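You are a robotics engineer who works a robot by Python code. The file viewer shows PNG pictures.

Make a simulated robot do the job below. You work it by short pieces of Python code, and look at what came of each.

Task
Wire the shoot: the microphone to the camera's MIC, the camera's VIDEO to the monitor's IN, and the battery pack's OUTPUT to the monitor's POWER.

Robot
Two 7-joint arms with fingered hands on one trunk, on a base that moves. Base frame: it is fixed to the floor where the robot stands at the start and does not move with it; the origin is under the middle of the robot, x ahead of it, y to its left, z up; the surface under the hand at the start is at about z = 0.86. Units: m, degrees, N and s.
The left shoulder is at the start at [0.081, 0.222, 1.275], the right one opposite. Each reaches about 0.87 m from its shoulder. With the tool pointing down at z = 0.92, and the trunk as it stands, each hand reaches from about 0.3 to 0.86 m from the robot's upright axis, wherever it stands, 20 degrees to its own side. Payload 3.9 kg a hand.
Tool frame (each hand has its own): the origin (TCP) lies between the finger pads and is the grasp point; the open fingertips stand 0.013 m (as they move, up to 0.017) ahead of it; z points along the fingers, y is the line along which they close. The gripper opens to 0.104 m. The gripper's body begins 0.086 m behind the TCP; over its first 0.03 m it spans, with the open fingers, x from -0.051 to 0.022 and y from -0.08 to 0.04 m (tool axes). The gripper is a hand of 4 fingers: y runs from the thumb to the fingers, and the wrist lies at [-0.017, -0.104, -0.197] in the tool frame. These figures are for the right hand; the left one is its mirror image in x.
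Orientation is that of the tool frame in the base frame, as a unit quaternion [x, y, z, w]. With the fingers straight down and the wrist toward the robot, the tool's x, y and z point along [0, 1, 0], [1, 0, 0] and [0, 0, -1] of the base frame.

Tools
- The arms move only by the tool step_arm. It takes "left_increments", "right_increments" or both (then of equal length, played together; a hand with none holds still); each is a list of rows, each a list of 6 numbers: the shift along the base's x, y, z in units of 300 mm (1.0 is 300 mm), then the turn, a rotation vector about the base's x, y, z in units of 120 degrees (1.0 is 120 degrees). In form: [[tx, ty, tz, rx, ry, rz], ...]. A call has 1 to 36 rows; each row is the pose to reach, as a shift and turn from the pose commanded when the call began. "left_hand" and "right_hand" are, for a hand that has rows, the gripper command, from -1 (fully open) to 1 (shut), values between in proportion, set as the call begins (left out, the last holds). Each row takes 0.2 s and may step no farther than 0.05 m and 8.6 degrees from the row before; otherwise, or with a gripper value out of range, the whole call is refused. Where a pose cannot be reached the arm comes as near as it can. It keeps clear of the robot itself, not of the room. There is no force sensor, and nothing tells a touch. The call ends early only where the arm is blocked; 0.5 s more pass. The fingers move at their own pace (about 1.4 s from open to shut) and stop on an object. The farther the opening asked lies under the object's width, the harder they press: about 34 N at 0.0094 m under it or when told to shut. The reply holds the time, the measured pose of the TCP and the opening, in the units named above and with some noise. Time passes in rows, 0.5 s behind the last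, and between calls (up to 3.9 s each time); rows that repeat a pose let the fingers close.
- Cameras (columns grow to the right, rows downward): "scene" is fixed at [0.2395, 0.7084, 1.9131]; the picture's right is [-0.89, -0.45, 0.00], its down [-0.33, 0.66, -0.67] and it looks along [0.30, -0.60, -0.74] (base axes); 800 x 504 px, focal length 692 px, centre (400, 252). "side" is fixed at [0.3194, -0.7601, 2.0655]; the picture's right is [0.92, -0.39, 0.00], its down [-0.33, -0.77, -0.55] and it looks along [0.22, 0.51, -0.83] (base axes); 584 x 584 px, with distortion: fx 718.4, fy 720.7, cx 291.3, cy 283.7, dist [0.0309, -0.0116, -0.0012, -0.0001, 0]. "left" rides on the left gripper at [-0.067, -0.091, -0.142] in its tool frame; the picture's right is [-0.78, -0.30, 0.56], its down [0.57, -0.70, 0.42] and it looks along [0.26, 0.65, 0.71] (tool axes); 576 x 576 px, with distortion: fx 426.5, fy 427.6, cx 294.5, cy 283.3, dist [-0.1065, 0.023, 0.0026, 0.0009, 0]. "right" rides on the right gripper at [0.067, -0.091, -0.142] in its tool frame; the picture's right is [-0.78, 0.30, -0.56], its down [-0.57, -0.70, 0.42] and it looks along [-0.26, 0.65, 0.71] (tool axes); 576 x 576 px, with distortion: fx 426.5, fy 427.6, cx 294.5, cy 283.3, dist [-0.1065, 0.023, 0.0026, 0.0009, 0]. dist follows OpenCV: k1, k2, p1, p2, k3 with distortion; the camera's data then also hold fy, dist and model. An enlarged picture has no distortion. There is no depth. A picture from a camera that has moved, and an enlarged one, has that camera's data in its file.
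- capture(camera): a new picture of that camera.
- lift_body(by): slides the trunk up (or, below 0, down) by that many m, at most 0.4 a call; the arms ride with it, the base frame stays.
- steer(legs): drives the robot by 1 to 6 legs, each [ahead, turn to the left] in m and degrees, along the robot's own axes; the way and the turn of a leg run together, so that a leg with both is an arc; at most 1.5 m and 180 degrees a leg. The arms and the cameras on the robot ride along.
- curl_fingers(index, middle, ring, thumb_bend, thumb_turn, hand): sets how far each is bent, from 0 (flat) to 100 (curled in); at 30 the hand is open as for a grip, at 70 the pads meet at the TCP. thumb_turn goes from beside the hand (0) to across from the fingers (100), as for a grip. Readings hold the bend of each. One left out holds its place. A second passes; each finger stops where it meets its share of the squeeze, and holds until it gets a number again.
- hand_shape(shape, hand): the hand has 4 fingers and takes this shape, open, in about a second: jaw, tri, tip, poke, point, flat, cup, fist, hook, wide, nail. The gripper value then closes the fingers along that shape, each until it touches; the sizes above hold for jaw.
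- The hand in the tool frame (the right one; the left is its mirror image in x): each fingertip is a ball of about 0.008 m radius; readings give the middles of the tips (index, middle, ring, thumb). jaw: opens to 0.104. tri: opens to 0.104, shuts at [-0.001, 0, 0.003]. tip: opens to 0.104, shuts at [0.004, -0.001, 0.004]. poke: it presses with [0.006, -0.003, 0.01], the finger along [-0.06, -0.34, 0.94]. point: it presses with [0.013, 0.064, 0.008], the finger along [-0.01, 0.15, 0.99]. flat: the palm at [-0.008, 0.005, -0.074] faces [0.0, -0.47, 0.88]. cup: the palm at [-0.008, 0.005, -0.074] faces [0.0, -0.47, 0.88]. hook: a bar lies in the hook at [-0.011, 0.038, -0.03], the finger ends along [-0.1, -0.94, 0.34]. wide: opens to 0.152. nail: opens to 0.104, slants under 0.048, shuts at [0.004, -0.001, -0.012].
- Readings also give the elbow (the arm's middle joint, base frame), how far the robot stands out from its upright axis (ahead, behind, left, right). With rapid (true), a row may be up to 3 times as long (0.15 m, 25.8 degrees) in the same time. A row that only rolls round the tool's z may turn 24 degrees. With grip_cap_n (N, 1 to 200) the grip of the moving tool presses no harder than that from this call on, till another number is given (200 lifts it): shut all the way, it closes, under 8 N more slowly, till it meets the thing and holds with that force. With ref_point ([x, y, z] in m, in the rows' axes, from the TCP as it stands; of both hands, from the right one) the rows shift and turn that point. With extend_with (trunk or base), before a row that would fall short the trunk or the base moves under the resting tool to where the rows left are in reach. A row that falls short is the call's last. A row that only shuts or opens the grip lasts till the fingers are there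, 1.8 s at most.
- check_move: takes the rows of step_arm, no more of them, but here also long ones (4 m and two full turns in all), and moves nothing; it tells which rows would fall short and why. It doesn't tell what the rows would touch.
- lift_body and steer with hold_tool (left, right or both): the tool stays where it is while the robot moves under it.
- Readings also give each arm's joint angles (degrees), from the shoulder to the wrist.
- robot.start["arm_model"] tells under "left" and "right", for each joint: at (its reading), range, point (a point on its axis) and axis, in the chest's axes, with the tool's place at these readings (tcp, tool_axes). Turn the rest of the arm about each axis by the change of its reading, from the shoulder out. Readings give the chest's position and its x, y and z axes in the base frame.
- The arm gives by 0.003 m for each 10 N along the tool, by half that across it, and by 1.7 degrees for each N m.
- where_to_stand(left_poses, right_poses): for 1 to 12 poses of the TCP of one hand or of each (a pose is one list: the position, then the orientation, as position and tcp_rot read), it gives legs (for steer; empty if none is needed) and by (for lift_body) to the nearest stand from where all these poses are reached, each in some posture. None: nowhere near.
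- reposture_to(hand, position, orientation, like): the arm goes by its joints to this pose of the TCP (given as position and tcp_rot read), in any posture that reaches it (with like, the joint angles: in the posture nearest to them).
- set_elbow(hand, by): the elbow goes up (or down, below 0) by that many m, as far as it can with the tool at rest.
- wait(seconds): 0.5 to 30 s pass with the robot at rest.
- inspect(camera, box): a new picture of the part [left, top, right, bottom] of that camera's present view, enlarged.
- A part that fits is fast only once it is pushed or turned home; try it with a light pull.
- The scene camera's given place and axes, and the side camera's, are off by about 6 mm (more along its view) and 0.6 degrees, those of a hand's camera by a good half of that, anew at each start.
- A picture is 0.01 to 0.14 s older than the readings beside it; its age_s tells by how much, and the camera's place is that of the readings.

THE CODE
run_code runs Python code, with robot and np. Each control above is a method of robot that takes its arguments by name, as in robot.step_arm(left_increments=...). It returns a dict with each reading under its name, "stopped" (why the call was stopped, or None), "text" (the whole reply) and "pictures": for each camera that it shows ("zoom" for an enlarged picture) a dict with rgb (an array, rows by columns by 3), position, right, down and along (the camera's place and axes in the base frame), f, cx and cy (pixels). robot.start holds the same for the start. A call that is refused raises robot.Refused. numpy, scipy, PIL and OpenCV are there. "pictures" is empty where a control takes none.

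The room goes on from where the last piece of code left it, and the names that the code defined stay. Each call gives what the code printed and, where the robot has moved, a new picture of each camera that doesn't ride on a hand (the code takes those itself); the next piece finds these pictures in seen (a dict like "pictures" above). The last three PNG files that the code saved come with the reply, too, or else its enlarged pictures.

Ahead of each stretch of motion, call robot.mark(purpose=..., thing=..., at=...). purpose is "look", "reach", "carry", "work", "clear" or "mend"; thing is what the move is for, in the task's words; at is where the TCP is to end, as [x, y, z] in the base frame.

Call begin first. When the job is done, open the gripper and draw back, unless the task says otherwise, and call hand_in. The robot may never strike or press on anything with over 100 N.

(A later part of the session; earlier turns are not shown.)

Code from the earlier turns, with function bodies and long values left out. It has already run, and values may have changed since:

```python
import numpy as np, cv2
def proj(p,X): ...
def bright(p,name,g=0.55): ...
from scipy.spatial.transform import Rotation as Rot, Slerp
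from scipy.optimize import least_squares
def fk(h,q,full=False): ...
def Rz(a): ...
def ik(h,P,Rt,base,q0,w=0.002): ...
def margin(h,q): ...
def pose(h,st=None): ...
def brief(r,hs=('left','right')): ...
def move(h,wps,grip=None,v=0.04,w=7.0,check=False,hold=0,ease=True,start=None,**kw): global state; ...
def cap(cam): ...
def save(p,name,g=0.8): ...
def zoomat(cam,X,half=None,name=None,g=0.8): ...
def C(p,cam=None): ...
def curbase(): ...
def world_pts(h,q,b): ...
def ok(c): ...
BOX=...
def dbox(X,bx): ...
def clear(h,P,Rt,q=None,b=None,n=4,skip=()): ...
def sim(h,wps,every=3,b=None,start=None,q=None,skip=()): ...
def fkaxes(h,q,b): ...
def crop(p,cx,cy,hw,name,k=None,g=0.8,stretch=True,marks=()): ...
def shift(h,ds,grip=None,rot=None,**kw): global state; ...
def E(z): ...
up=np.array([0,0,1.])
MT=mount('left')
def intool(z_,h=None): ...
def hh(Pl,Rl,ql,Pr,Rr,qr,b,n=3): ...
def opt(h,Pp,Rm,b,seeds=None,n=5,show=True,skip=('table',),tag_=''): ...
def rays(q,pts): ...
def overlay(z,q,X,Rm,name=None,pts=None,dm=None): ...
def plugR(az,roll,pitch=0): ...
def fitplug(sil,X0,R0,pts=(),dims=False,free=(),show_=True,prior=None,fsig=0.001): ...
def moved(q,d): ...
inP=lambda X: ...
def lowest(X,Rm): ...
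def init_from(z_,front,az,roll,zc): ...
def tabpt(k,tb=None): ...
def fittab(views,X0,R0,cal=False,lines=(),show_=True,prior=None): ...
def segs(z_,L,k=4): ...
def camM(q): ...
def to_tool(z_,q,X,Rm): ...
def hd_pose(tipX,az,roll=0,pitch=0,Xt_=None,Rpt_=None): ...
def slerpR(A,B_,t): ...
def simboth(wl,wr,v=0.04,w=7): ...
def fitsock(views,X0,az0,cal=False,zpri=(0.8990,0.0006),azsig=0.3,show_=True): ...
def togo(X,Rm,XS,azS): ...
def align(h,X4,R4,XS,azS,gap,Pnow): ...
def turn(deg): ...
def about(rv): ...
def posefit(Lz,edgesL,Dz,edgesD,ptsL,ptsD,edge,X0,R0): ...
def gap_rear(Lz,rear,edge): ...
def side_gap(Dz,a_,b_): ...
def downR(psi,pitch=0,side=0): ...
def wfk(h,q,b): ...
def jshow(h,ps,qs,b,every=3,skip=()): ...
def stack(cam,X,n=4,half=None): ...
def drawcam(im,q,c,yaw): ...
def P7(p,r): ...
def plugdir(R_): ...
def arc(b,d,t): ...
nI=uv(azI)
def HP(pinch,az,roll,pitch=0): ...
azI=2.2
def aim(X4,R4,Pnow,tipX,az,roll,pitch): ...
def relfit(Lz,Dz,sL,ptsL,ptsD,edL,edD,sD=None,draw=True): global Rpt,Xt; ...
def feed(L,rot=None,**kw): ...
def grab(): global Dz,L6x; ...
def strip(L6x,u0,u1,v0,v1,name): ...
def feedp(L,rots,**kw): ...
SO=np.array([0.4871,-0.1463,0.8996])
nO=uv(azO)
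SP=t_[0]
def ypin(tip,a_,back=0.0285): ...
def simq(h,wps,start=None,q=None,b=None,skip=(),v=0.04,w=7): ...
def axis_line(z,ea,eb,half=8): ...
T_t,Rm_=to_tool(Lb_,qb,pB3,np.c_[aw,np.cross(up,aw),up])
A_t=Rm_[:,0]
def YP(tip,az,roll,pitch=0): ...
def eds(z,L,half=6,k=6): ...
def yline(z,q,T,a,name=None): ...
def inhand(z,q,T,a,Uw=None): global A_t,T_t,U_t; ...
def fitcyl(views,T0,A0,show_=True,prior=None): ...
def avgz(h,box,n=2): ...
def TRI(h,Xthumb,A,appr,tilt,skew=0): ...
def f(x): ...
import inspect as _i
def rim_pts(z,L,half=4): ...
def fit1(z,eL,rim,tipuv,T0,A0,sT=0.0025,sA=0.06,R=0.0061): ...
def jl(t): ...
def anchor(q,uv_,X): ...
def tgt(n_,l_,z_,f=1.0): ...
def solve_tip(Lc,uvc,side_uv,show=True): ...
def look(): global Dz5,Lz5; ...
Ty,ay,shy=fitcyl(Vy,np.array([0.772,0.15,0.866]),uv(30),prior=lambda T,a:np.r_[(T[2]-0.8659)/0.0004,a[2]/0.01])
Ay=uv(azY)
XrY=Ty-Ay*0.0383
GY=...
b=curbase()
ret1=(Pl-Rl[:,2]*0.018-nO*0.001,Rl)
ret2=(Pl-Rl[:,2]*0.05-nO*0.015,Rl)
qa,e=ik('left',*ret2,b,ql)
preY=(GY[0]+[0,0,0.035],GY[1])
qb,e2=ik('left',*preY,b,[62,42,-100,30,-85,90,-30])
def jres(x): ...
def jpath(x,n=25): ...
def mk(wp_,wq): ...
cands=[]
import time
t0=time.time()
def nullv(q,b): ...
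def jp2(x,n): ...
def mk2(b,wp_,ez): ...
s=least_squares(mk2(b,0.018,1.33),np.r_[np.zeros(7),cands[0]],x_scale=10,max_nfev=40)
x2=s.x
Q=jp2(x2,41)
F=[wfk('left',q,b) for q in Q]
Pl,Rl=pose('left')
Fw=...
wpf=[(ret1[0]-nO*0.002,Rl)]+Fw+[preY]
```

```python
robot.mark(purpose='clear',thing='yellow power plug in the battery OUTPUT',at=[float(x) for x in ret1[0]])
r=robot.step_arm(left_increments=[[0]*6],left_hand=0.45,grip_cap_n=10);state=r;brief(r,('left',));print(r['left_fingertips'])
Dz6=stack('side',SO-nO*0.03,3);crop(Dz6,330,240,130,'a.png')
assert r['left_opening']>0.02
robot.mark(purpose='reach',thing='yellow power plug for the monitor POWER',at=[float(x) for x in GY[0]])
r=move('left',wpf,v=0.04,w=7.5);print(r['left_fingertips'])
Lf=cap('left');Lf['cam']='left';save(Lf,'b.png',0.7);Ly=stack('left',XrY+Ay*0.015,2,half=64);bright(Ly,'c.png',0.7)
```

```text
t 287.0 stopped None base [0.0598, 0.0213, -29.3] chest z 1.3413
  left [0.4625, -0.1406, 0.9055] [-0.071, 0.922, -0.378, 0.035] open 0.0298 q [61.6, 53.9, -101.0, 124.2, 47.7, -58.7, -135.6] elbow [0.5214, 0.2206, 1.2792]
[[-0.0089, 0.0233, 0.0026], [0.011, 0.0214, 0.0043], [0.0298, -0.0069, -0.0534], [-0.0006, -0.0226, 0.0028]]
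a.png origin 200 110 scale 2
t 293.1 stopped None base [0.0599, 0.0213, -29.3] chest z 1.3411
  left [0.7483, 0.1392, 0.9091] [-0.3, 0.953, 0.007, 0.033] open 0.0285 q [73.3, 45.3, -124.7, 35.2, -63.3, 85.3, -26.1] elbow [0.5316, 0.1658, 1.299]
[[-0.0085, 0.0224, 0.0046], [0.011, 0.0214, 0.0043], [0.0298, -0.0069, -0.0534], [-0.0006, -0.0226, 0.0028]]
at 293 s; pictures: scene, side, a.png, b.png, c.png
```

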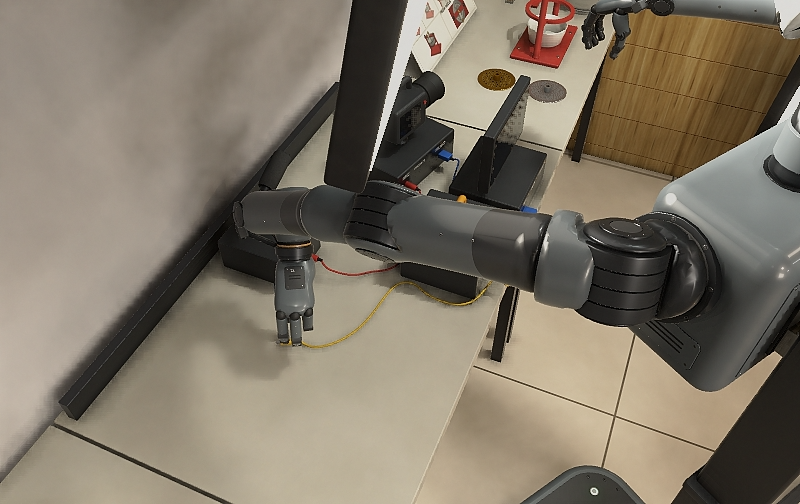

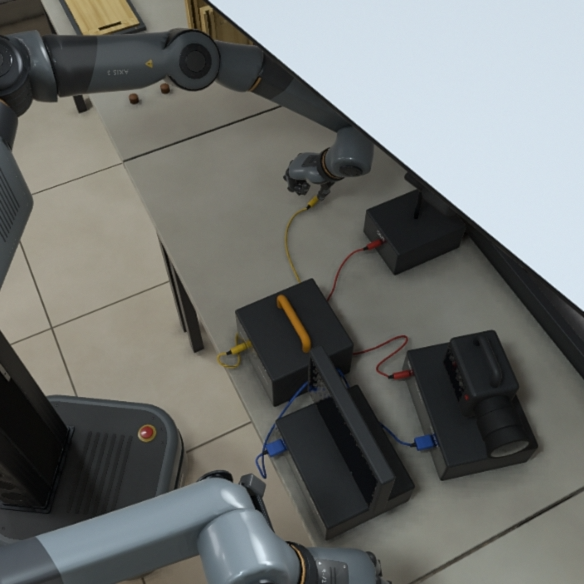

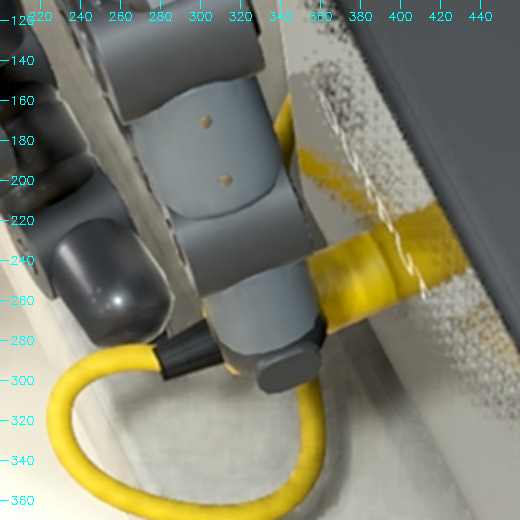

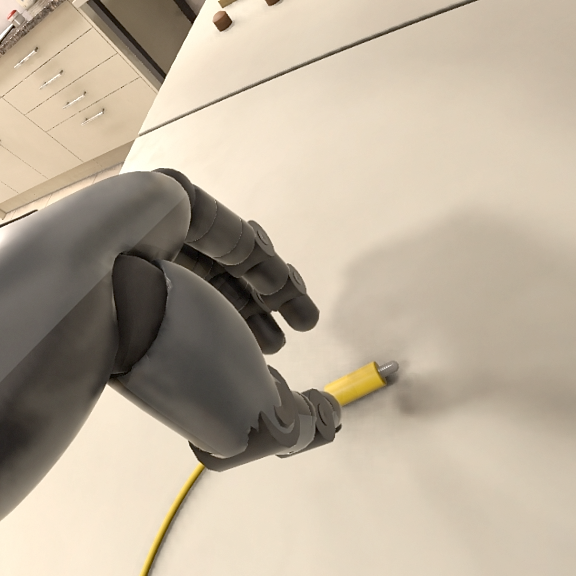

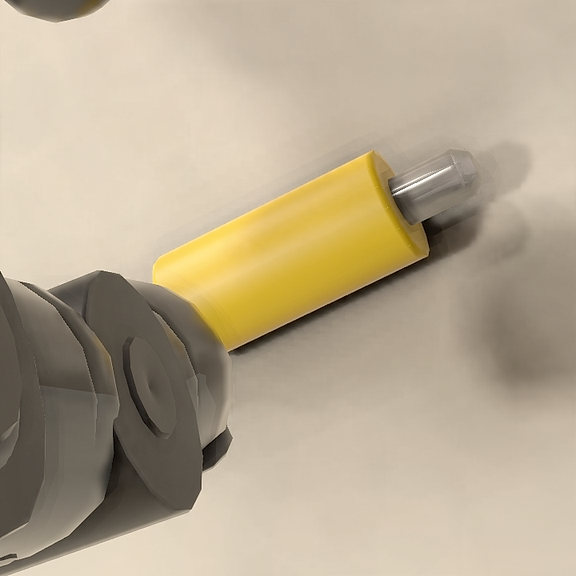

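```python
Pl,Rl=pose('left');ft=np.array(state['left_fingertips'])
crop(Ly,420,200,70,'a.png')
Dy2=stack('side',XrY+[0,0,0.02],4);qd=moved(C(Dy2),shy[1]);W_=Pl+ft[[0,1,3]]@Rl.T;crop(Dy2,292,292,110,'b.png',marks=[proj(qd,x) for x in W_])
Sy2=stack('scene',XrY+[0,0,0.02],4);qsn=moved(C(Sy2),shy[0]);crop(Sy2,400,252,110,'c.png',marks=[proj(qsn,x) for x in W_])
eY=eds(Ly,[((175,249),(360,157)),((250,341),(415,262))]);o_,D_=rays(C(Ly),eY)
def f(x):
    t=x[:3];n_=np.cross(D_,Ay);n_/=np.linalg.norm(n_,axis=1)[:,None]
    return np.r_[(np.abs(n_@(o_+t-Ty))-0.00612-x[3])/0.7e-4,x[3]/0.7e-4,(proj(C(Ly),Ty-t)-[472,171])/2,t/0.003]
s=least_squares(f,np.zeros(4),x_scale=1e-3);tL=s.x[:3];print('camera shift',s.x*1e3,np.round(s.fun,1))
Ptrue=C(Ly)['position']+tL-Rl@intool(Ly)['position'];print('reading',Pl,'commanded',preY[0],'camera says',Ptrue,'raw cam',Ly['position']-Rl@MT[0])
```

```text
a.png origin 350 130 scale 5
b.png origin 182 182 scale 3
c.png origin 290 142 scale 3
camera shift [ 1.3657  0.2466 -1.2538  0.0133] [-0.   0.  -0.   0.   0.1  0.2 -0.   0.1  0.2  0.  -0.2 -0.2  0.2 -0.6
 -1.4  0.5  0.1 -0.4]
reading [0.7483 0.1392 0.9091] commanded [0.7474 0.1385 0.9085] camera says [0.7493 0.1401 0.9085] raw cam [0.7479 0.1399 0.9098]
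at 293 s; pictures: a.png, b.png, c.png
```

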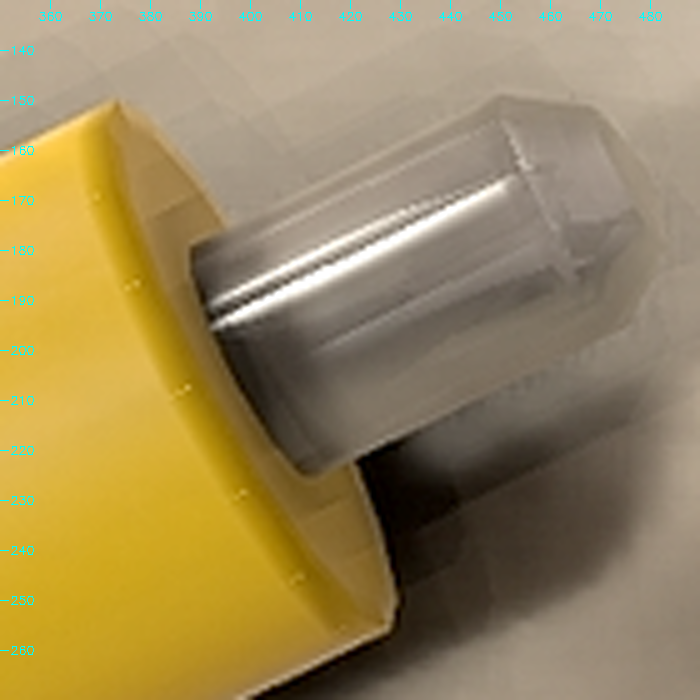

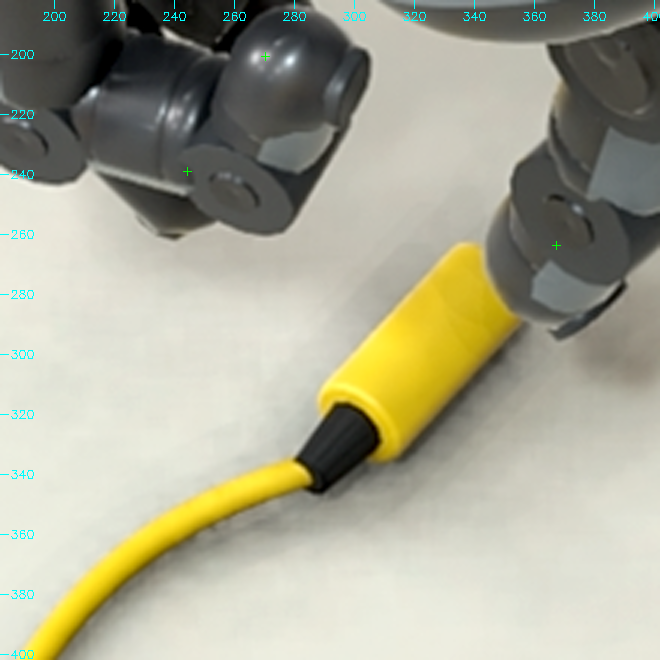

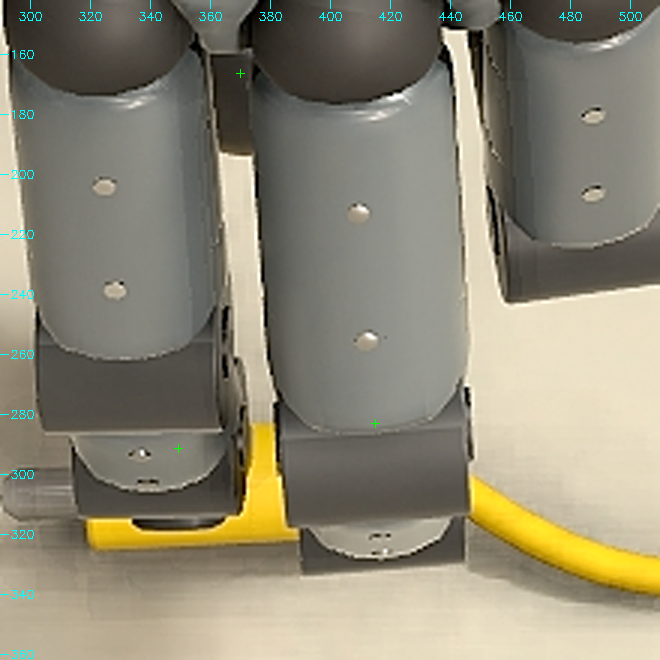

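```python
y0=np.cross(up,Ay);fc=np.array([[-0.0071,0.0110,0.0046],[0.011,0.0090,0.0049],[0.0005,-0.0130,0.0033]])
GY2=TRI('left',XrY+Ay*0.0068+[0,0,0.0052]+y0*0.0005,Ay,-up+0.04*y0,4.0,1.5)
Wc=GY2[0]+fc@GY2[1].T;print(np.round((Wc-XrY)@np.c_[Ay,y0,up]*1e3,1),Wc[:,2])
st=(np.array([0.7488,0.1397,0.909]),Rl)
w=[(GY2[0]+[0,0,0.012],GY2[1]),GY2];c=move('left',w,check=True,start=st,v=0.01);assert ok(c)
r=move('left',w,start=st,v=0.01);print(GY2[0],r['left_fingertips'])
Lz=avgz('left',[256,285,400,429]);bright(Lz,'a.png',0.7);Pl,Rl=pose('left');ft=np.array(state['left_fingertips']);W_=Pl+ft[[0,1,3]]@Rl.T
print(np.round((W_-XrY)@np.c_[Ay,y0,up]*1e3,1))
Dy2=stack('side',XrY+[0,0,0.02],3);crop(Dy2,310,310,90,'b.png',marks=[proj(qd,x) for x in W_])
Sy2=stack('scene',XrY+[0,0,0.02],3);crop(Sy2,390,300,100,'c.png',marks=[proj(qsn,x) for x in W_])
```

```text
[[ 13.7  12.2   5. ]
 [ -4.3   9.8   3.4]
 [  6.6 -12.    4.9]] [0.871  0.8694 0.8708]
5 rows: every row is in reach
left fingertips at the last pose, as now bent (base frame): [[0.742, 0.162, 0.872], [0.725, 0.152, 0.87], [0.722, 0.113, 0.926], [0.758, 0.119, 0.87]]
t 294.4 stopped None base [0.0599, 0.0213, -29.3] chest z 1.3411
  left [0.7462, 0.1379, 0.8741] [-0.274, 0.961, 0.03, 0.027] open 0.0285 q [67.0, 36.6, -125.4, 21.5, -63.2, 86.7, -32.0] elbow [0.5189, 0.138, 1.2533]
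[0.7477 0.1391 0.8747] [[-0.0085, 0.0224, 0.0046], [0.011, 0.0214, 0.0043], [0.0298, -0.0069, -0.0534], [-0.0006, -0.0226, 0.0028]]
[[ 12.7  23.4   5.1]
 [ -6.7  21.9   4. ]
 [  6.  -21.8   4.4]]
b.png origin 220 220 scale 4
c.png origin 290 200 scale 3
at 294 s; pictures: scene, side, a.png, b.png, c.png
```

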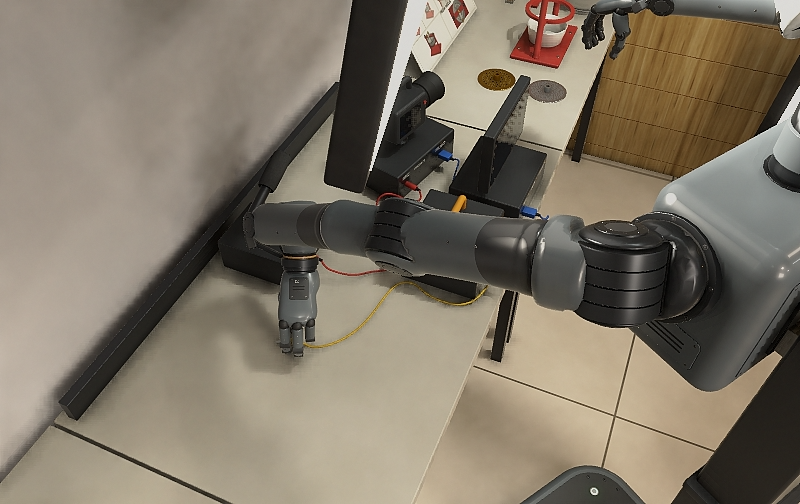

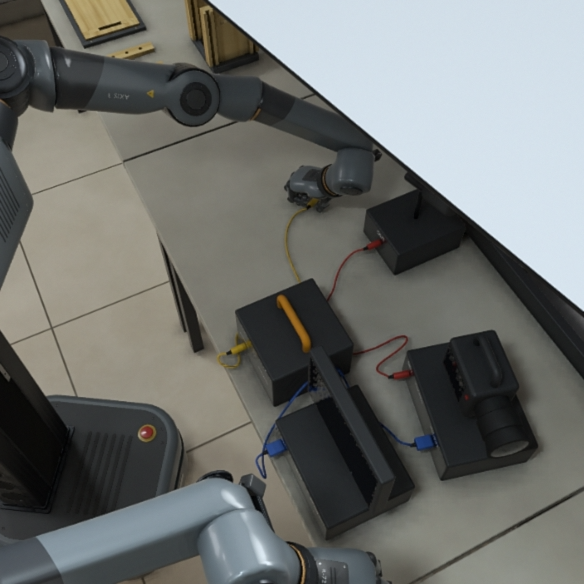

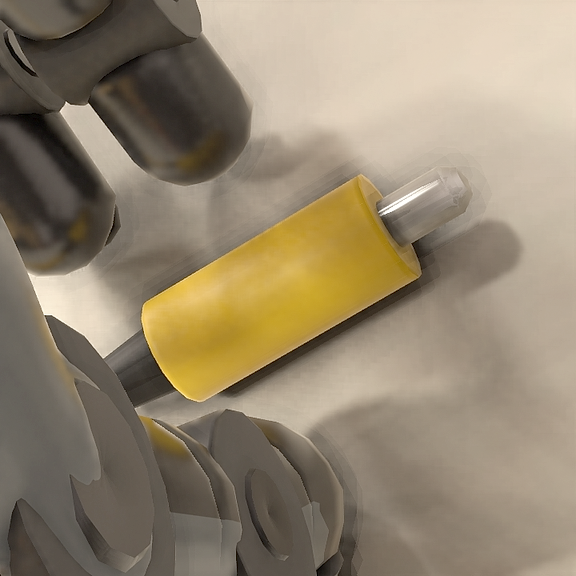

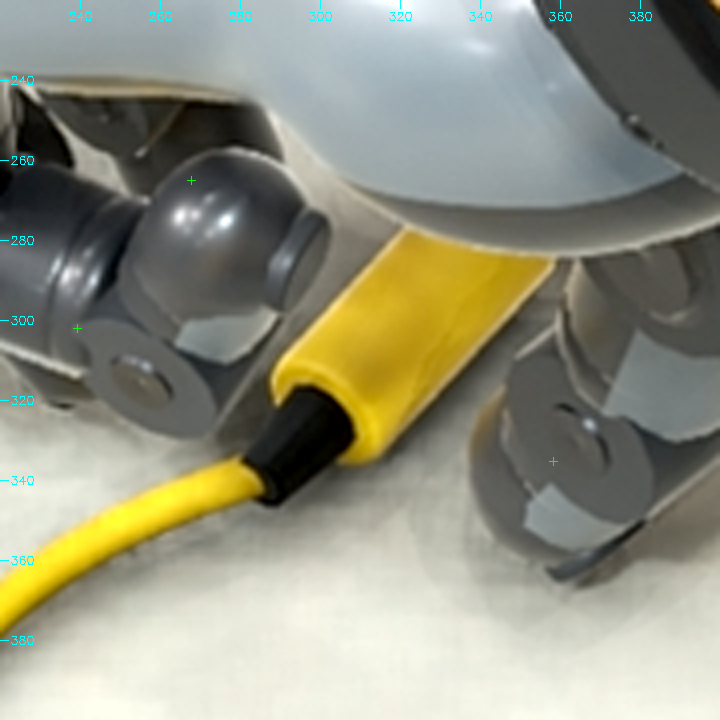

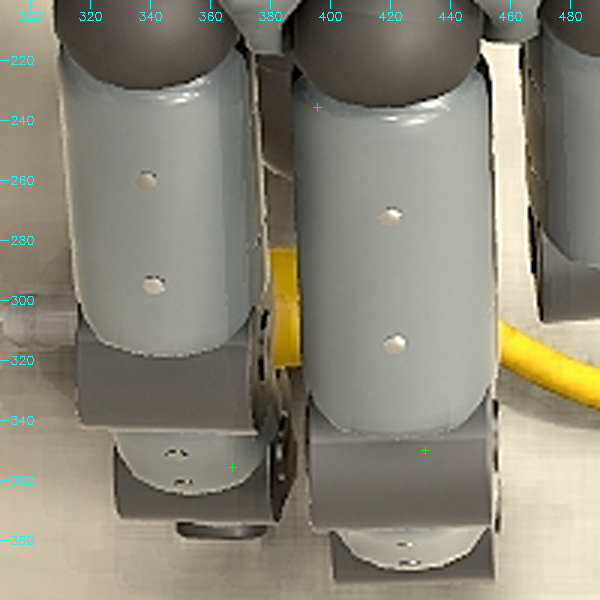

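```python
r=shift('left',[[0,0,-0.0008]])  if False else None
r=robot.step_arm(left_increments=[[0,0,-0.0008/0.3,0,0,0]]*6,left_hand=1,grip_cap_n=10);state=r;brief(r,('left',));print(r['left_fingertips'])
Lza=avgz('left',[256,285,400,429]);bright(Lza,'a.png',0.7);Pl,Rl=pose('left');ft=np.array(state['left_fingertips']);W_=Pl+ft[[0,1,3]]@Rl.T
print(np.round((W_-XrY)@np.c_[Ay,y0,up]*1e3,1))
Dy2=stack('side',XrY+[0,0,0.02],3);crop(Dy2,310,310,90,'b.png',marks=[proj(qd,x) for x in W_])
```

```text
t 296.6 stopped None base [0.0599, 0.0213, -29.3] chest z 1.341
  left [0.7463, 0.1377, 0.8744] [-0.272, 0.961, 0.029, 0.029] open 0.0012 q [67.0, 36.6, -125.4, 21.5, -63.2, 86.6, -31.9] elbow [0.5189, 0.138, 1.2533]
[[-0.0078, 0.0083, 0.0043], [0.0109, 0.0038, 0.0041], [0.0306, -0.0068, -0.0595], [-0.0001, -0.0145, 0.0026]]
[[ 12.5   9.    5. ]
 [ -6.1   4.1   3.7]
 [  5.2 -14.    5.3]]
b.png origin 220 220 scale 4
at 297 s; pictures: scene, side, a.png, b.png
```

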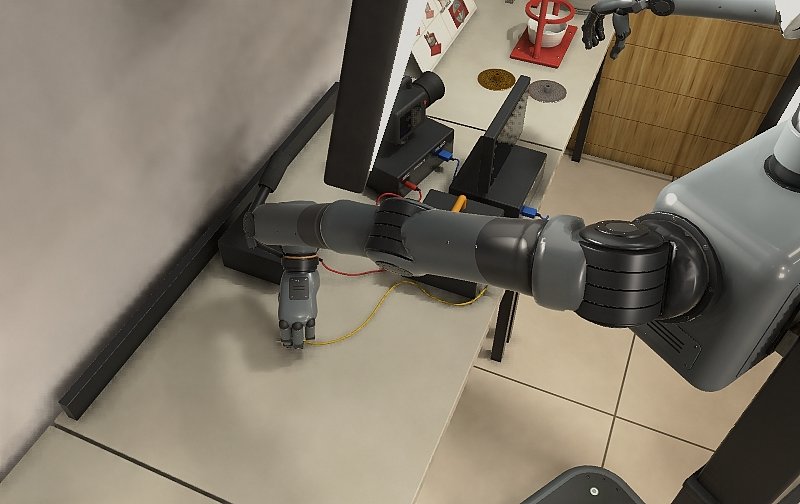

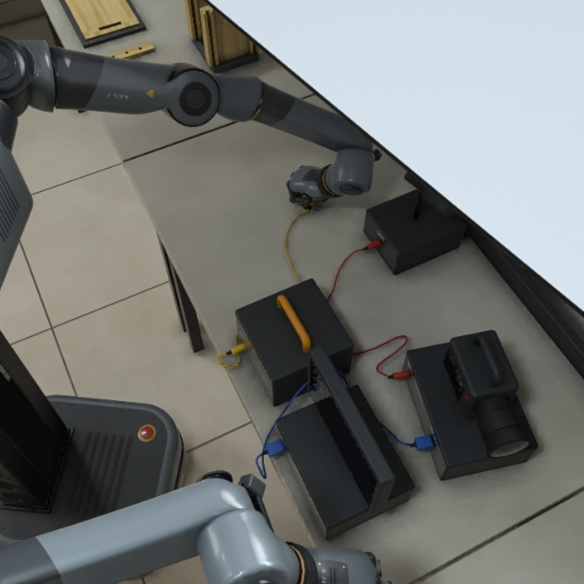

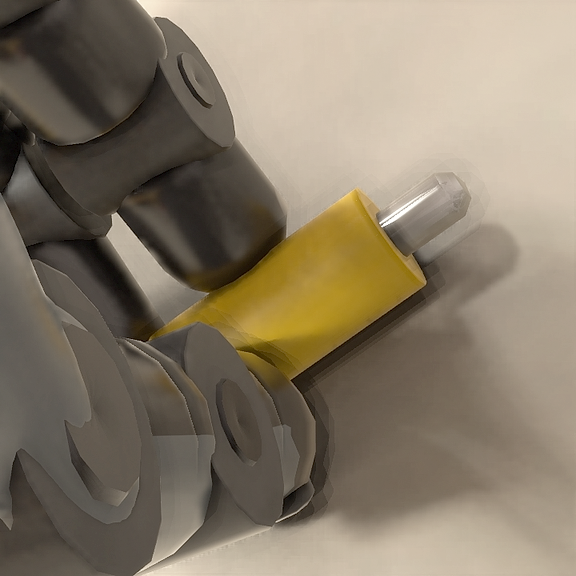

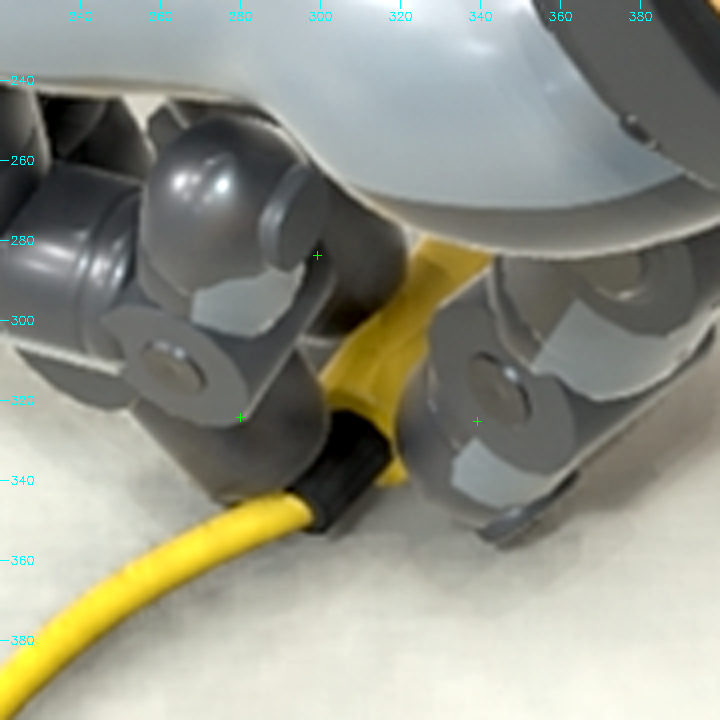

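```python
robot.mark(purpose='carry',thing='yellow power plug to the monitor POWER',at=[float(x) for x in SP-nI*0.08])
r=shift('left',[[0,0,0.004],[0,0,0.011],-Ay*0.003+[0,0,0.019],-Ay*0.009+[0,0,0.027]]);print(r['left_fingertips'])
Lzb=avgz('left',[256,285,400,429],3);bright(Lzb,'a.png',0.7);crop(Lzb,410,230,80,'b.png')
Dy3=stack('side',pose('left')[0],3);crop(Dy3,292,300,90,'c.png')
```

```text
t 297.9 stopped None base [0.0599, 0.0213, -29.3] chest z 1.341
  left [0.7396, 0.1341, 0.8995] [-0.272, 0.961, 0.029, 0.029] open 0.0012 q [72.8, 42.9, -125.4, 34.7, -65.2, 86.0, -26.8] elbow [0.529, 0.1571, 1.2931]
  tips [-0.0067, 0.0069, 0.0044] [-0.0001, -0.0145, 0.0026]
[[-0.0067, 0.0069, 0.0044], [0.0103, 0.004, 0.0043], [0.0306, -0.006, -0.0597], [-0.0001, -0.0145, 0.0026]]
b.png origin 330 150 scale 4
c.png origin 202 210 scale 4
at 298 s; pictures: scene, side, a.png, b.png, c.png
```

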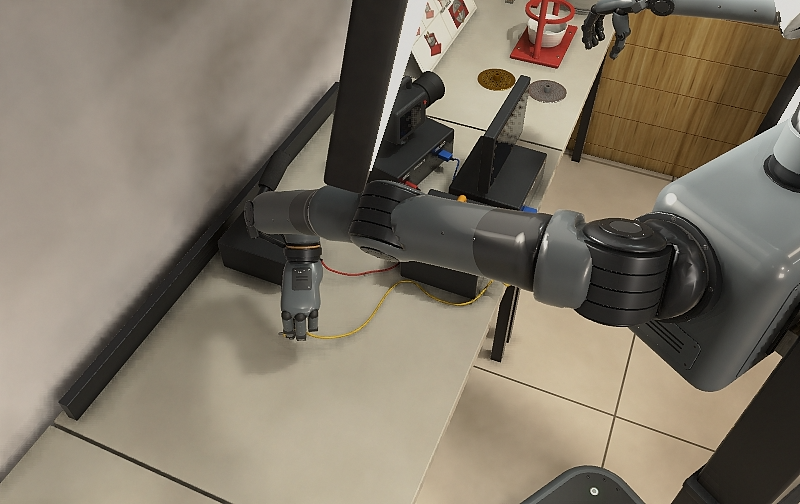

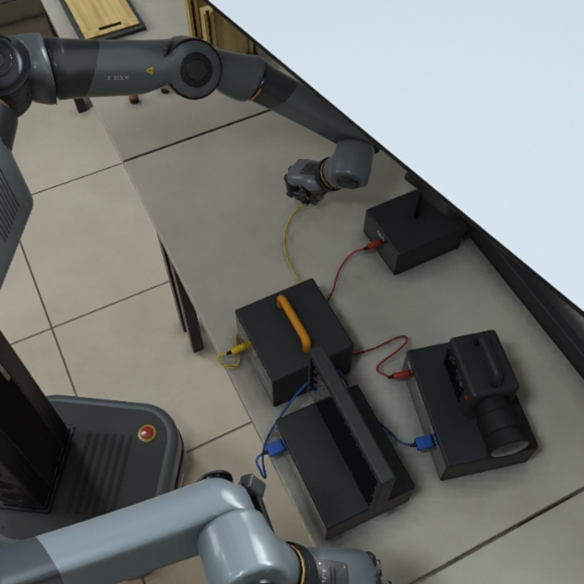

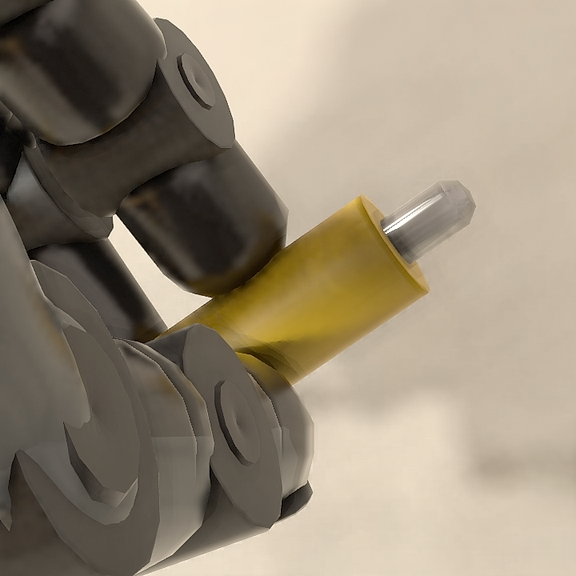

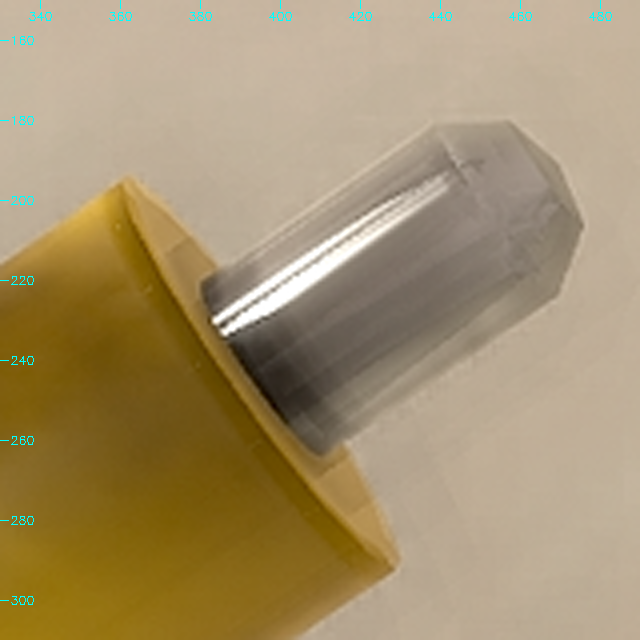

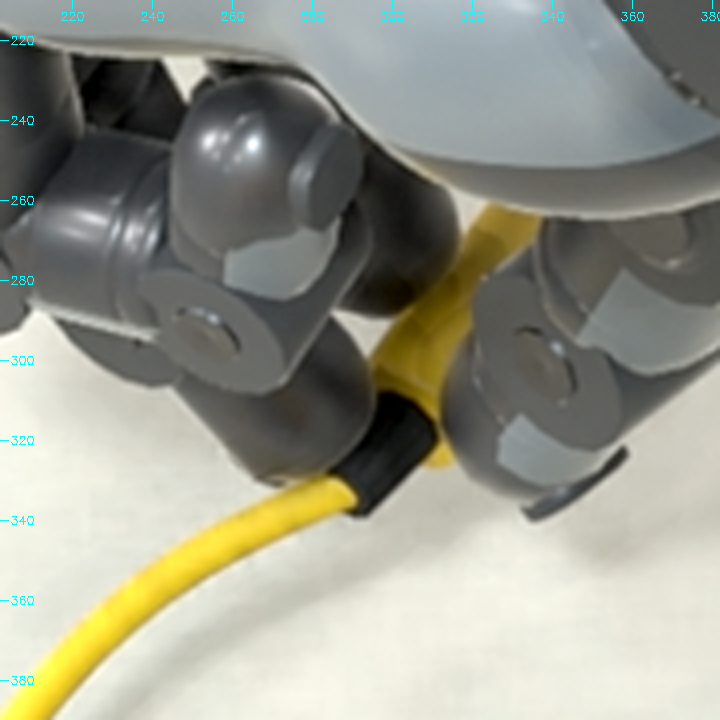

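```python
Pl,Rl=pose('left');q=C(Lzb);Pcam=q['position']-Rl@intool(Lzb)['position']
eB=eds(Lzb,[((293,242),(352,201)),((305,371),(420,296))]);T0n=GY2[1].T@(Ty-GY2[0]+[0.001,0.001,0]);A0n=GY2[1].T@Ay
rimB=[(362,201),(367,216),(378,236),(391,254),(406,270),(420,283),(372,201),(381,213),(420,269),(427,284)]
T_,a_=fit1(Lzb,eB,rimB,(466.5,192.5),Pcam+Rl@T0n,Rl@A0n,sA=0.08);inhand(Lzb,q,T_,a_);print(T_t,A_t)
b=curbase()
for hd in(-50,-55,-60):
    for ro in(-35,-45,-55):
        bb=(b[0],b[1],hd,b[3]);opt('left',*YP(SP+nI*0.0095,azI,ro),bb,seeds=[np.array([67,32,-85,60,-100,58,18.])],n=0,skip=(),tag_='%d %d'%(hd,ro))
print(clear('left',*YP(SP+nI*0.0095,azI,-47),None,None,6))
```

```text
rms 1.22 r 6.05 pin 9.23
in hand: skew -3.4 tilt 4.0 tips [[-24.4, 10.0, 6.9], [-32.4, -11.0, 6.9]]
[-0.0312 -0.002   0.0124] [-0.9958  0.0589  0.07  ]
-50 -35 [ 75  10 -91  32 -90  72   0] m 30 elb [ 0.43 -0.14  1.26] [(0.02, 'hcam', 'scr'), (0.02, 'j6', 'scr')]
-50 -45 [ 72  20 -89  49 -97  62   9] m 43 elb [ 0.47 -0.11  1.27] [(0.014, 'knuck', 'mon'), (0.019, 'j6', 'scr')]
-50 -55 [  70   27  -89   60 -105   52   17] m 49 elb [ 0.5  -0.08  1.26] [(0.006, 'knuck', 'mon'), (0.019, 'hcam', 'scr')]
-55 -35 [ 74  21 -93  43 -90  71   5] m 41 elb [ 0.46 -0.15  1.27] [(0.02, 'hcam', 'scr'), (0.02, 'j6', 'scr')]
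-55 -45 [ 71  29 -90  57 -98  61  13] m 51 elb [ 0.49 -0.12  1.27] [(0.014, 'knuck', 'mon'), (0.02, 'hcam', 'scr')]
-55 -55 [  68   34  -89   67 -106   51   21] m 57 elb [ 0.51 -0.09  1.27] [(0.006, 'knuck', 'mon'), (0.019, 'hcam', 'scr')]
-60 -35 [ 72  30 -93  52 -90  70   9] m 45 elb [ 0.48 -0.15  1.28] [(0.02, 'hcam', 'scr'), (0.021, 'j6', 'scr')]
-60 -45 [ 69  37 -90  64 -99  61  17] m 54 elb [ 0.51 -0.13  1.28] [(0.014, 'knuck', 'mon'), (0.02, 'hcam', 'scr')]
-60 -55 [  66   42  -89   73 -108   51   25] m 56 elb [ 0.53 -0.1   1.28] [(0.006, 'knuck', 'mon'), (0.019, 'hcam', 'scr')]
[(0.001, 'idxpip', 'mon'), (0.011, 'knuck', 'mon'), (0.02, 'hcam', 'scr'), (0.03, 'thumb', 'mon'), (0.032, 'idxpip', 'table'), (0.049, 'ringpip', 'mon')]
at 298 s; pictures: none, as the robot has not moved
```

```python
b=curbase();TURN=-28;RP=-47
def rotb(Pp,deg): R_=Rz(deg);c_=np.array([b[0],b[1],0]);return (c_+R_@(Pp[0]-c_),R_@Pp[1])
Pl,Rl=pose('left');a_=Rl@A_t;print('az now',np.degrees(np.arctan2(a_[1],a_[0])))
E1=YP([0.470,0.012,0.925],30,RP)
w1=[YP([0.70,0.115,0.897],33,-8),YP([0.58,0.06,0.908],31,-32),E1]
q1=sim('left',w1,3);simq('left',w1)
E2=rotb(E1,TURN);b2=(b[0],b[1],b[2]+TURN,b[3]);print('after turn',np.round(E2[0],3))
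for d in(-7,-14,-21,-28): pp=rotb(E1,d);print(d,np.round(pp[0],3),clear('left',*pp,q1,(b[0],b[1],b[2]+d,b[3]),3))
preP=YP(SP-nI*0.055,azI,RP)
w3=[YP([0.412,-0.30,0.935],azI,RP),YP([0.415,-0.43,0.918],azI,RP),preP]
q3=sim('left',w3,3,b=b2,start=E2,q=q1)
Pr,Rr=pose('right');print('right after turn',np.round(rotb((Pr,Rr),TURN)[0],3),np.round(world_pts('right',np.array(state['right_joint angles']),b2)[[3,5]],2))
print(hh(*preP,q3,*rotb((Pr,Rr),TURN),np.array(state['right_joint angles']),b2,2))
```

```text
az now 35.05742775436458
0 [  76   47 -125   45  -67   83  -22] 0.0 elb [0.53 0.17 1.31] [(0.062, 'ringpip', 'table'), (0.067, 'idxpip', 'table'), (0.069, 'hcam', 'boom1')]
3 [  86   63 -126   88  -78   63    4] 0.0 elb [0.53 0.23 1.38] [(0.018, 'elbow', 'panel'), (0.062, 'ringpip', 'table'), (0.064, 'idxpip', 'table')]
6 [  88   68 -126  116 -104   47   37] 0.0 elb [0.52 0.25 1.4 ] [(-0.0, 'elbow', 'panel'), (0.056, 'idxpip', 'table'), (0.058, 'ringpip', 'table')]
9 [  83   64 -120  131 -128   52   66] 0.0 elb [0.53 0.24 1.38] [(0.022, 'elbow', 'panel'), (0.058, 'idxpip', 'table'), (0.076, 'ringpip', 'table')]
10 rows; end [  83   64 -120  131 -128   52   66] elbow max z 1.40 margin 13 err 0.0000 [(0.0, 'elbow', 'panel'), (0.056, 'idxpip', 'table'), (0.069, 'hcam', 'boom1'), (0.082, 'thumb', 'mic'), (0.103, 'wrist', 'boom2')]
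after turn [ 0.385 -0.171  0.93 ]
-7 [ 0.433 -0.041  0.93 ] [(0.022, 'elbow', 'panel'), (0.058, 'idxpip', 'table'), (0.079, 'ringpip', 'table')]
-14 [ 0.422 -0.086  0.93 ] [(0.022, 'elbow', 'panel'), (0.06, 'idxpip', 'table'), (0.06, 'thumb', 'bat')]
-21 [ 0.406 -0.13   0.93 ] [(0.022, 'elbow', 'panel'), (0.063, 'idxpip', 'table'), (0.071, 'idxpip', 'bat')]
-28 [ 0.385 -0.171  0.93 ] [(0.022, 'elbow', 'panel'), (0.072, 'idxpip', 'table'), (0.079, 'idxpip', 'bat')]
0 [  84   62 -118  128 -125   52   64] 0.0 elb [ 0.57 -0.02  1.38] [(0.021, 'elbow', 'panel'), (0.076, 'idxpip', 'table'), (0.082, 'idxpip', 'bat')]
3 [  85   49 -110  108 -107   53   52] 0.0 elb [ 0.54 -0.08  1.37] [(0.036, 'elbow', 'panel'), (0.088, 'idxpip', 'table'), (0.092, 'idxpip', 'mon')]
6 [  81   34 -104   79  -96   54   35] 0.0 elb [ 0.5  -0.14  1.33] [(0.074, 'idxpip', 'mon'), (0.077, 'idxpip', 'table'), (0.085, 'knuck', 'mon')]
8 [  78   28 -102   65  -93   54   27] 0.0 elb [ 0.48 -0.15  1.3 ] [(0.061, 'idxpip', 'table'), (0.065, 'idxpip', 'mon'), (0.072, 'knuck', 'mon')]
right after turn [ 0.09  -0.728  1.15 ] [[-0.24 -0.41  1.37]
 [ 0.01 -0.66  1.35]]
[(0.319, 'wrist', 'hcam'), (0.334, 'wrist', 'j6')]
at 298 s; pictures: none, as the robot has not moved
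```

```python
ql=np.array(state['left_joint angles'])
for j3 in(-110,-95,-80,-65):
    s0=ql.copy();s0[2]=j3;s0[4]=ql[4]-(j3-ql[2])*0.9;s0[0]=ql[0]-(j3-ql[2])*0.3
    q0_,e=ik('left',Pl,Rl,b,s0);print(np.round(q0_),'elbow',np.round(world_pts('left',q0_,b)[3],3))
    q1=simq('left',w1,q=q0_);q3=simq('left',w3,b=b2,start=E2,q=q1)
print(state['left_elbow'])
```

```text
[  68.   44. -110.   33.  -78.   90.  -26.] elbow [0.526 0.165 1.28 ]
10 rows; end [  69   70 -106  131 -129   59   58] elbow max z 1.37 margin 12 err 0.0000 [(0.034, 'elbow', 'panel'), (0.056, 'idxpip', 'table'), (0.069, 'hcam', 'boom1'), (0.082, 'thumb', 'mic'), (0.103, 'j6', 'boom2')]
9 rows; end [  72   29  -92   66 -102   60   26] elbow max z 1.34 margin 15 err 0.0000 [(0.057, 'elbow', 'panel'), (0.061, 'idxpip', 'table'), (0.065, 'idxpip', 'mon'), (0.082, 'fore0.70', 'scr'), (0.082, 'idxpip', 'bat')]
[ 64.  45. -96.  33. -91.  93. -26.] elbow [0.523 0.174 1.269]
10 rows; end [  55   73  -91  132 -131   64   51] elbow max z 1.33 margin 12 err 0.0000 [(0.056, 'idxpip', 'table'), (0.065, 'elbow', 'panel'), (0.069, 'hcam', 'boom1'), (0.082, 'thumb', 'mic'), (0.103, 'j6', 'boom2')]
9 rows; end [  65   29  -81   66 -111   66   24] elbow max z 1.31 margin 14 err 0.0000 [(0.061, 'idxpip', 'table'), (0.065, 'idxpip', 'mon'), (0.077, 'fore0.70', 'scr'), (0.082, 'idxpip', 'bat'), (0.091, 'elbow', 'panel')]
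[  59.   45.  -81.   34. -104.   97.  -26.] elbow [0.518 0.181 1.256]
10 rows; end [  40   74  -76  132 -132   69   44] elbow max z 1.30 margin 12 err 0.0000 [(0.056, 'idxpip', 'table'), (0.069, 'hcam', 'boom1'), (0.082, 'thumb', 'mic'), (0.098, 'elbow', 'panel'), (0.103, 'wrist', 'boom2')]
9 rows; end [  58   27  -69   67 -121   72   21] elbow max z 1.27 margin 14 err 0.0000 [(0.061, 'idxpip', 'table'), (0.065, 'idxpip', 'mon'), (0.073, 'fore0.50', 'scr'), (0.082, 'idxpip', 'bat'), (0.126, 'elbow', 'panel')]
[  55.   44.  -66.   34. -117.  101.  -27.] elbow [0.513 0.187 1.243]
10 rows; end [  24   71  -59  132 -135   75   37] elbow max z 1.27 margin 11 err 0.0000 [(0.056, 'idxpip', 'table'), (0.069, 'hcam', 'boom1'), (0.082, 'thumb', 'mic'), (0.103, 'wrist', 'boom2'), (0.113, 'thumb', 'bat')]
9 rows; end [  51   25  -58   68 -131   77   17] elbow max z 1.24 margin 14 err 0.0000 [(0.061, 'idxpip', 'table'), (0.065, 'idxpip', 'mon'), (0.072, 'fore0.50', 'scr'), (0.082, 'idxpip', 'bat'), (0.131, 'elbow', 'bath')]
[0.529, 0.1571, 1.2931]
at 298 s; pictures: none, as the robot has not moved
```

```python
r=robot.set_elbow(hand='left',by=-0.032);state=r;brief(r,('left',))
q1=simq('left',w1,v=0.025)
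c=move('left',w1,check=True,v=0.025,w=6);assert ok(c)
assert world_pts('left',q1,b)[3][2]<1.345
r=move('left',w1,v=0.025,w=6);print(r['left_fingertips'])
Lzc=avgz('left',[256,285,400,429],2);bright(Lzc,'a.png',0.7);Lf=cap('left');save(Lf,'b.png',0.7)
```

```text
t 299.2 stopped None base [0.0599, 0.0213, -29.3] chest z 1.3406
  left [0.7396, 0.1337, 0.8994] [-0.273, 0.961, 0.029, 0.027] open 0.0011 q [61.6, 45.7, -87.8, 34.0, -97.8, 95.5, -25.8] elbow [0.5229, 0.1815, 1.2632]
15 rows; end [  47   74  -83  132 -131   67   48] elbow max z 1.32 margin 12 err 0.0000 [(0.056, 'idxpip', 'table'), (0.064, 'hcam', 'boom1'), (0.078, 'thumb', 'mic'), (0.082, 'elbow', 'panel'), (0.095, 'wrist', 'boom2')]
15 rows: every row is in reach
left fingertips at the last pose, as now bent (base frame): [[0.442, 0.011, 0.924], [0.427, -0.001, 0.923], [0.388, 0.02, 0.975], [0.442, -0.007, 0.939]]
t 302.6 stopped None base [0.0599, 0.0213, -29.3] chest z 1.3406
  left [0.4369, 0.0046, 0.9319] [-0.229, 0.899, -0.346, 0.139] open 0.0011 q [47.0, 74.1, -83.0, 132.5, -131.6, 66.8, 48.2] elbow [0.4839, 0.3223, 1.2957]
[[-0.0067, 0.0069, 0.0044], [0.0103, 0.004, 0.0043], [0.0306, -0.006, -0.0597], [-0.0001, -0.0145, 0.0026]]
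at 303 s; pictures: scene, side, a.png, b.png
```

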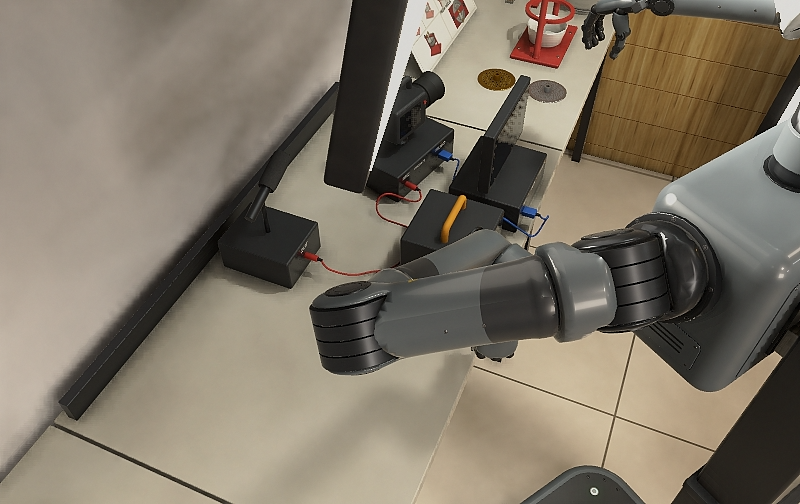

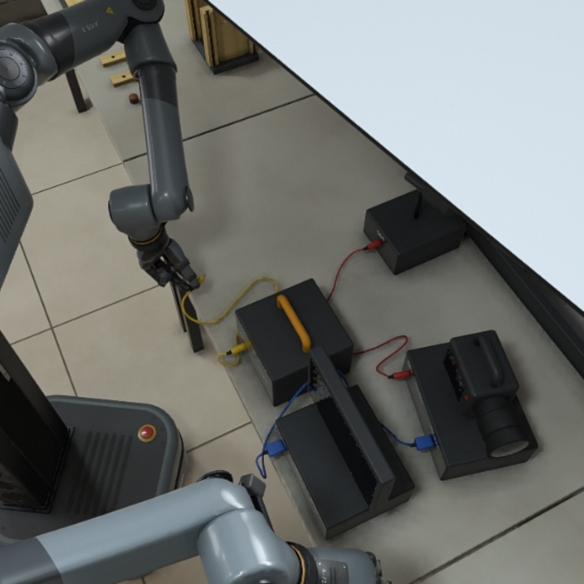

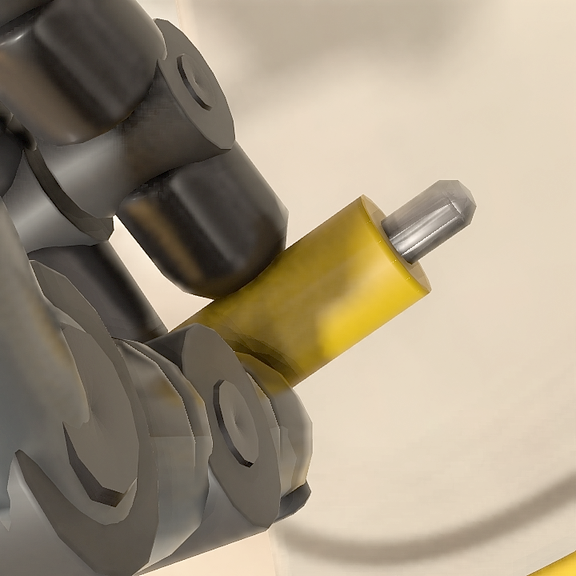

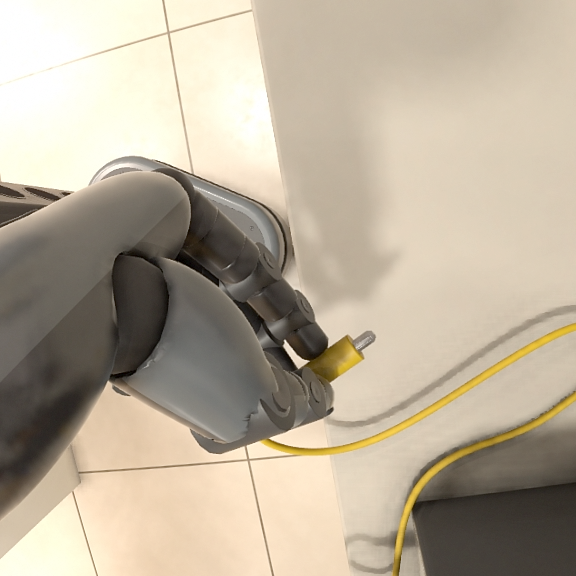

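```python
b=curbase();E1b=YP([0.415,-0.002,0.862],30,RP);Pl,Rl=pose('left')
w2=[((Pl+E1b[0])/2+[-0.012,0,0.012],Rl),E1b];q2=sim('left',w2,1)
E2=rotb(E1b,TURN);b2=(b[0],b[1],b[2]+TURN,b[3]);print('after turn',np.round(E2[0],3),'tip',np.round(E2[0]+E2[1]@T_t,3))
w3=[YP([0.385,-0.28,0.866],azI,RP),YP([0.398,-0.41,0.885],azI,RP),YP(SP-nI*0.072+[0,0.012,-0.002],azI,RP),preP]
q3=sim('left',w3,2,b=b2,start=E2,q=q2)
```

```text
0 [  46   72  -83  133 -134   69   51] 0.0 elb [0.49 0.32 1.29] [(0.06, 'idxpip', 'table'), (0.084, 'ringpip', 'table'), (0.105, 'knuck', 'table')]
1 [  44   66  -85  132 -139   71   55] 0.0 elb [0.49 0.31 1.26] [(0.059, 'idxpip', 'table'), (0.093, 'ringpip', 'table'), (0.102, 'knuck', 'table')]
2 [  41   61  -87  128 -144   71   56] 0.0 elb [0.48 0.29 1.24] [(0.056, 'idxpip', 'table'), (0.083, 'thumb', 'table'), (0.089, 'knuck', 'table')]
3 [  40   60  -88  126 -145   70   56] 0.0 elb [0.48 0.29 1.23] [(0.055, 'idxpip', 'table'), (0.075, 'thumb', 'table'), (0.084, 'knuck', 'table')]
after turn [ 0.33  -0.157  0.867] tip [ 0.362 -0.166  0.862]
0 [  42   58  -86  124 -143   70   55] 0.0 elb [0.56 0.05 1.23] [(0.087, 'idxpip', 'table'), (0.102, 'knuck', 'table'), (0.104, 'hcam', 'bat')]
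2 [  46   52  -82  112 -134   69   48] 0.0 elb [0.55 0.01 1.22] [(0.077, 'idxpip', 'table'), (0.094, 'knuck', 'table'), (0.098, 'hcam', 'bat')]
4 [  51   44  -79   99 -128   70   41] 0.0 elb [ 0.53 -0.03  1.22] [(0.074, 'idxpip', 'table'), (0.094, 'knuck', 'table'), (0.101, 'hcam', 'bat')]
6 [  55   35  -76   84 -123   71   33] 0.0 elb [ 0.51 -0.08  1.22] [(0.075, 'idxpip', 'table'), (0.085, 'fore0.70', 'scr'), (0.09, 'fore0.50', 'scr')]
8 [  59   28  -73   69 -119   71   24] 0.0 elb [ 0.48 -0.11  1.22] [(0.07, 'idxpip', 'table'), (0.077, 'idxpip', 'mon'), (0.079, 'fore0.50', 'scr')]
9 [  60   28  -72   67 -119   70   22] 0.0 elb [ 0.48 -0.11  1.23] [(0.061, 'idxpip', 'table'), (0.065, 'idxpip', 'mon'), (0.072, 'knuck', 'mon')]
at 303 s; pictures: none, as the robot has not moved
```

```python
c=move('left',w2,check=True,v=0.022);assert ok(c)
r=move('left',w2,v=0.022)
r=robot.steer(legs=[[0,TURN]]);state=r;brief(r);print(r['left_fingertips'])
Lzc=avgz('left',[256,285,400,429],2);bright(Lzc,'a.png',0.7);Lf=cap('left');Lf['cam']='left';save(Lf,'b.png',0.7)
Dq=zoomat('side',[0.43,-0.2,0.87],110,name='c.png',g=0.7)
```

```text
6 rows: every row is in reach
left fingertips at the last pose, as now bent (base frame): [[0.387, -0.003, 0.859], [0.373, -0.015, 0.858], [0.334, 0.006, 0.91], [0.388, -0.021, 0.874]]
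t 304.1 stopped None base [0.0599, 0.0213, -29.3] chest z 1.3402
  left [0.3816, -0.0087, 0.8654] [-0.224, 0.9, -0.348, 0.137] open 0.0011 q [40.7, 59.9, -88.3, 126.7, -145.6, 69.8, 57.0] elbow [0.4785, 0.2893, 1.2285]
t 306.4 stopped None base [0.0649, 0.0239, -57.2] chest z 1.3397
  left [0.3287, -0.1572, 0.8663] [0.001, 0.928, -0.37, 0.05] open 0.0002 q [40.7, 60.0, -88.2, 126.8, -145.5, 69.8, 56.9] elbow [0.5588, 0.0589, 1.2269]
  right [0.0867, -0.7283, 1.1494] [0.943, 0.333, -0.001, -0.005] open 0.0381 q [57.9, 86.2, -61.0, 100.2, 78.1, -49.1, 27.9] elbow [-0.2383, -0.4098, 1.3745]
[[-0.007, 0.0042, 0.0029], [0.0121, 0.0011, 0.0023], [0.0301, -0.0056, -0.0635], [0.0003, -0.0073, 0.002]]
at 308 s; pictures: scene, side, a.png, b.png, c.png
```

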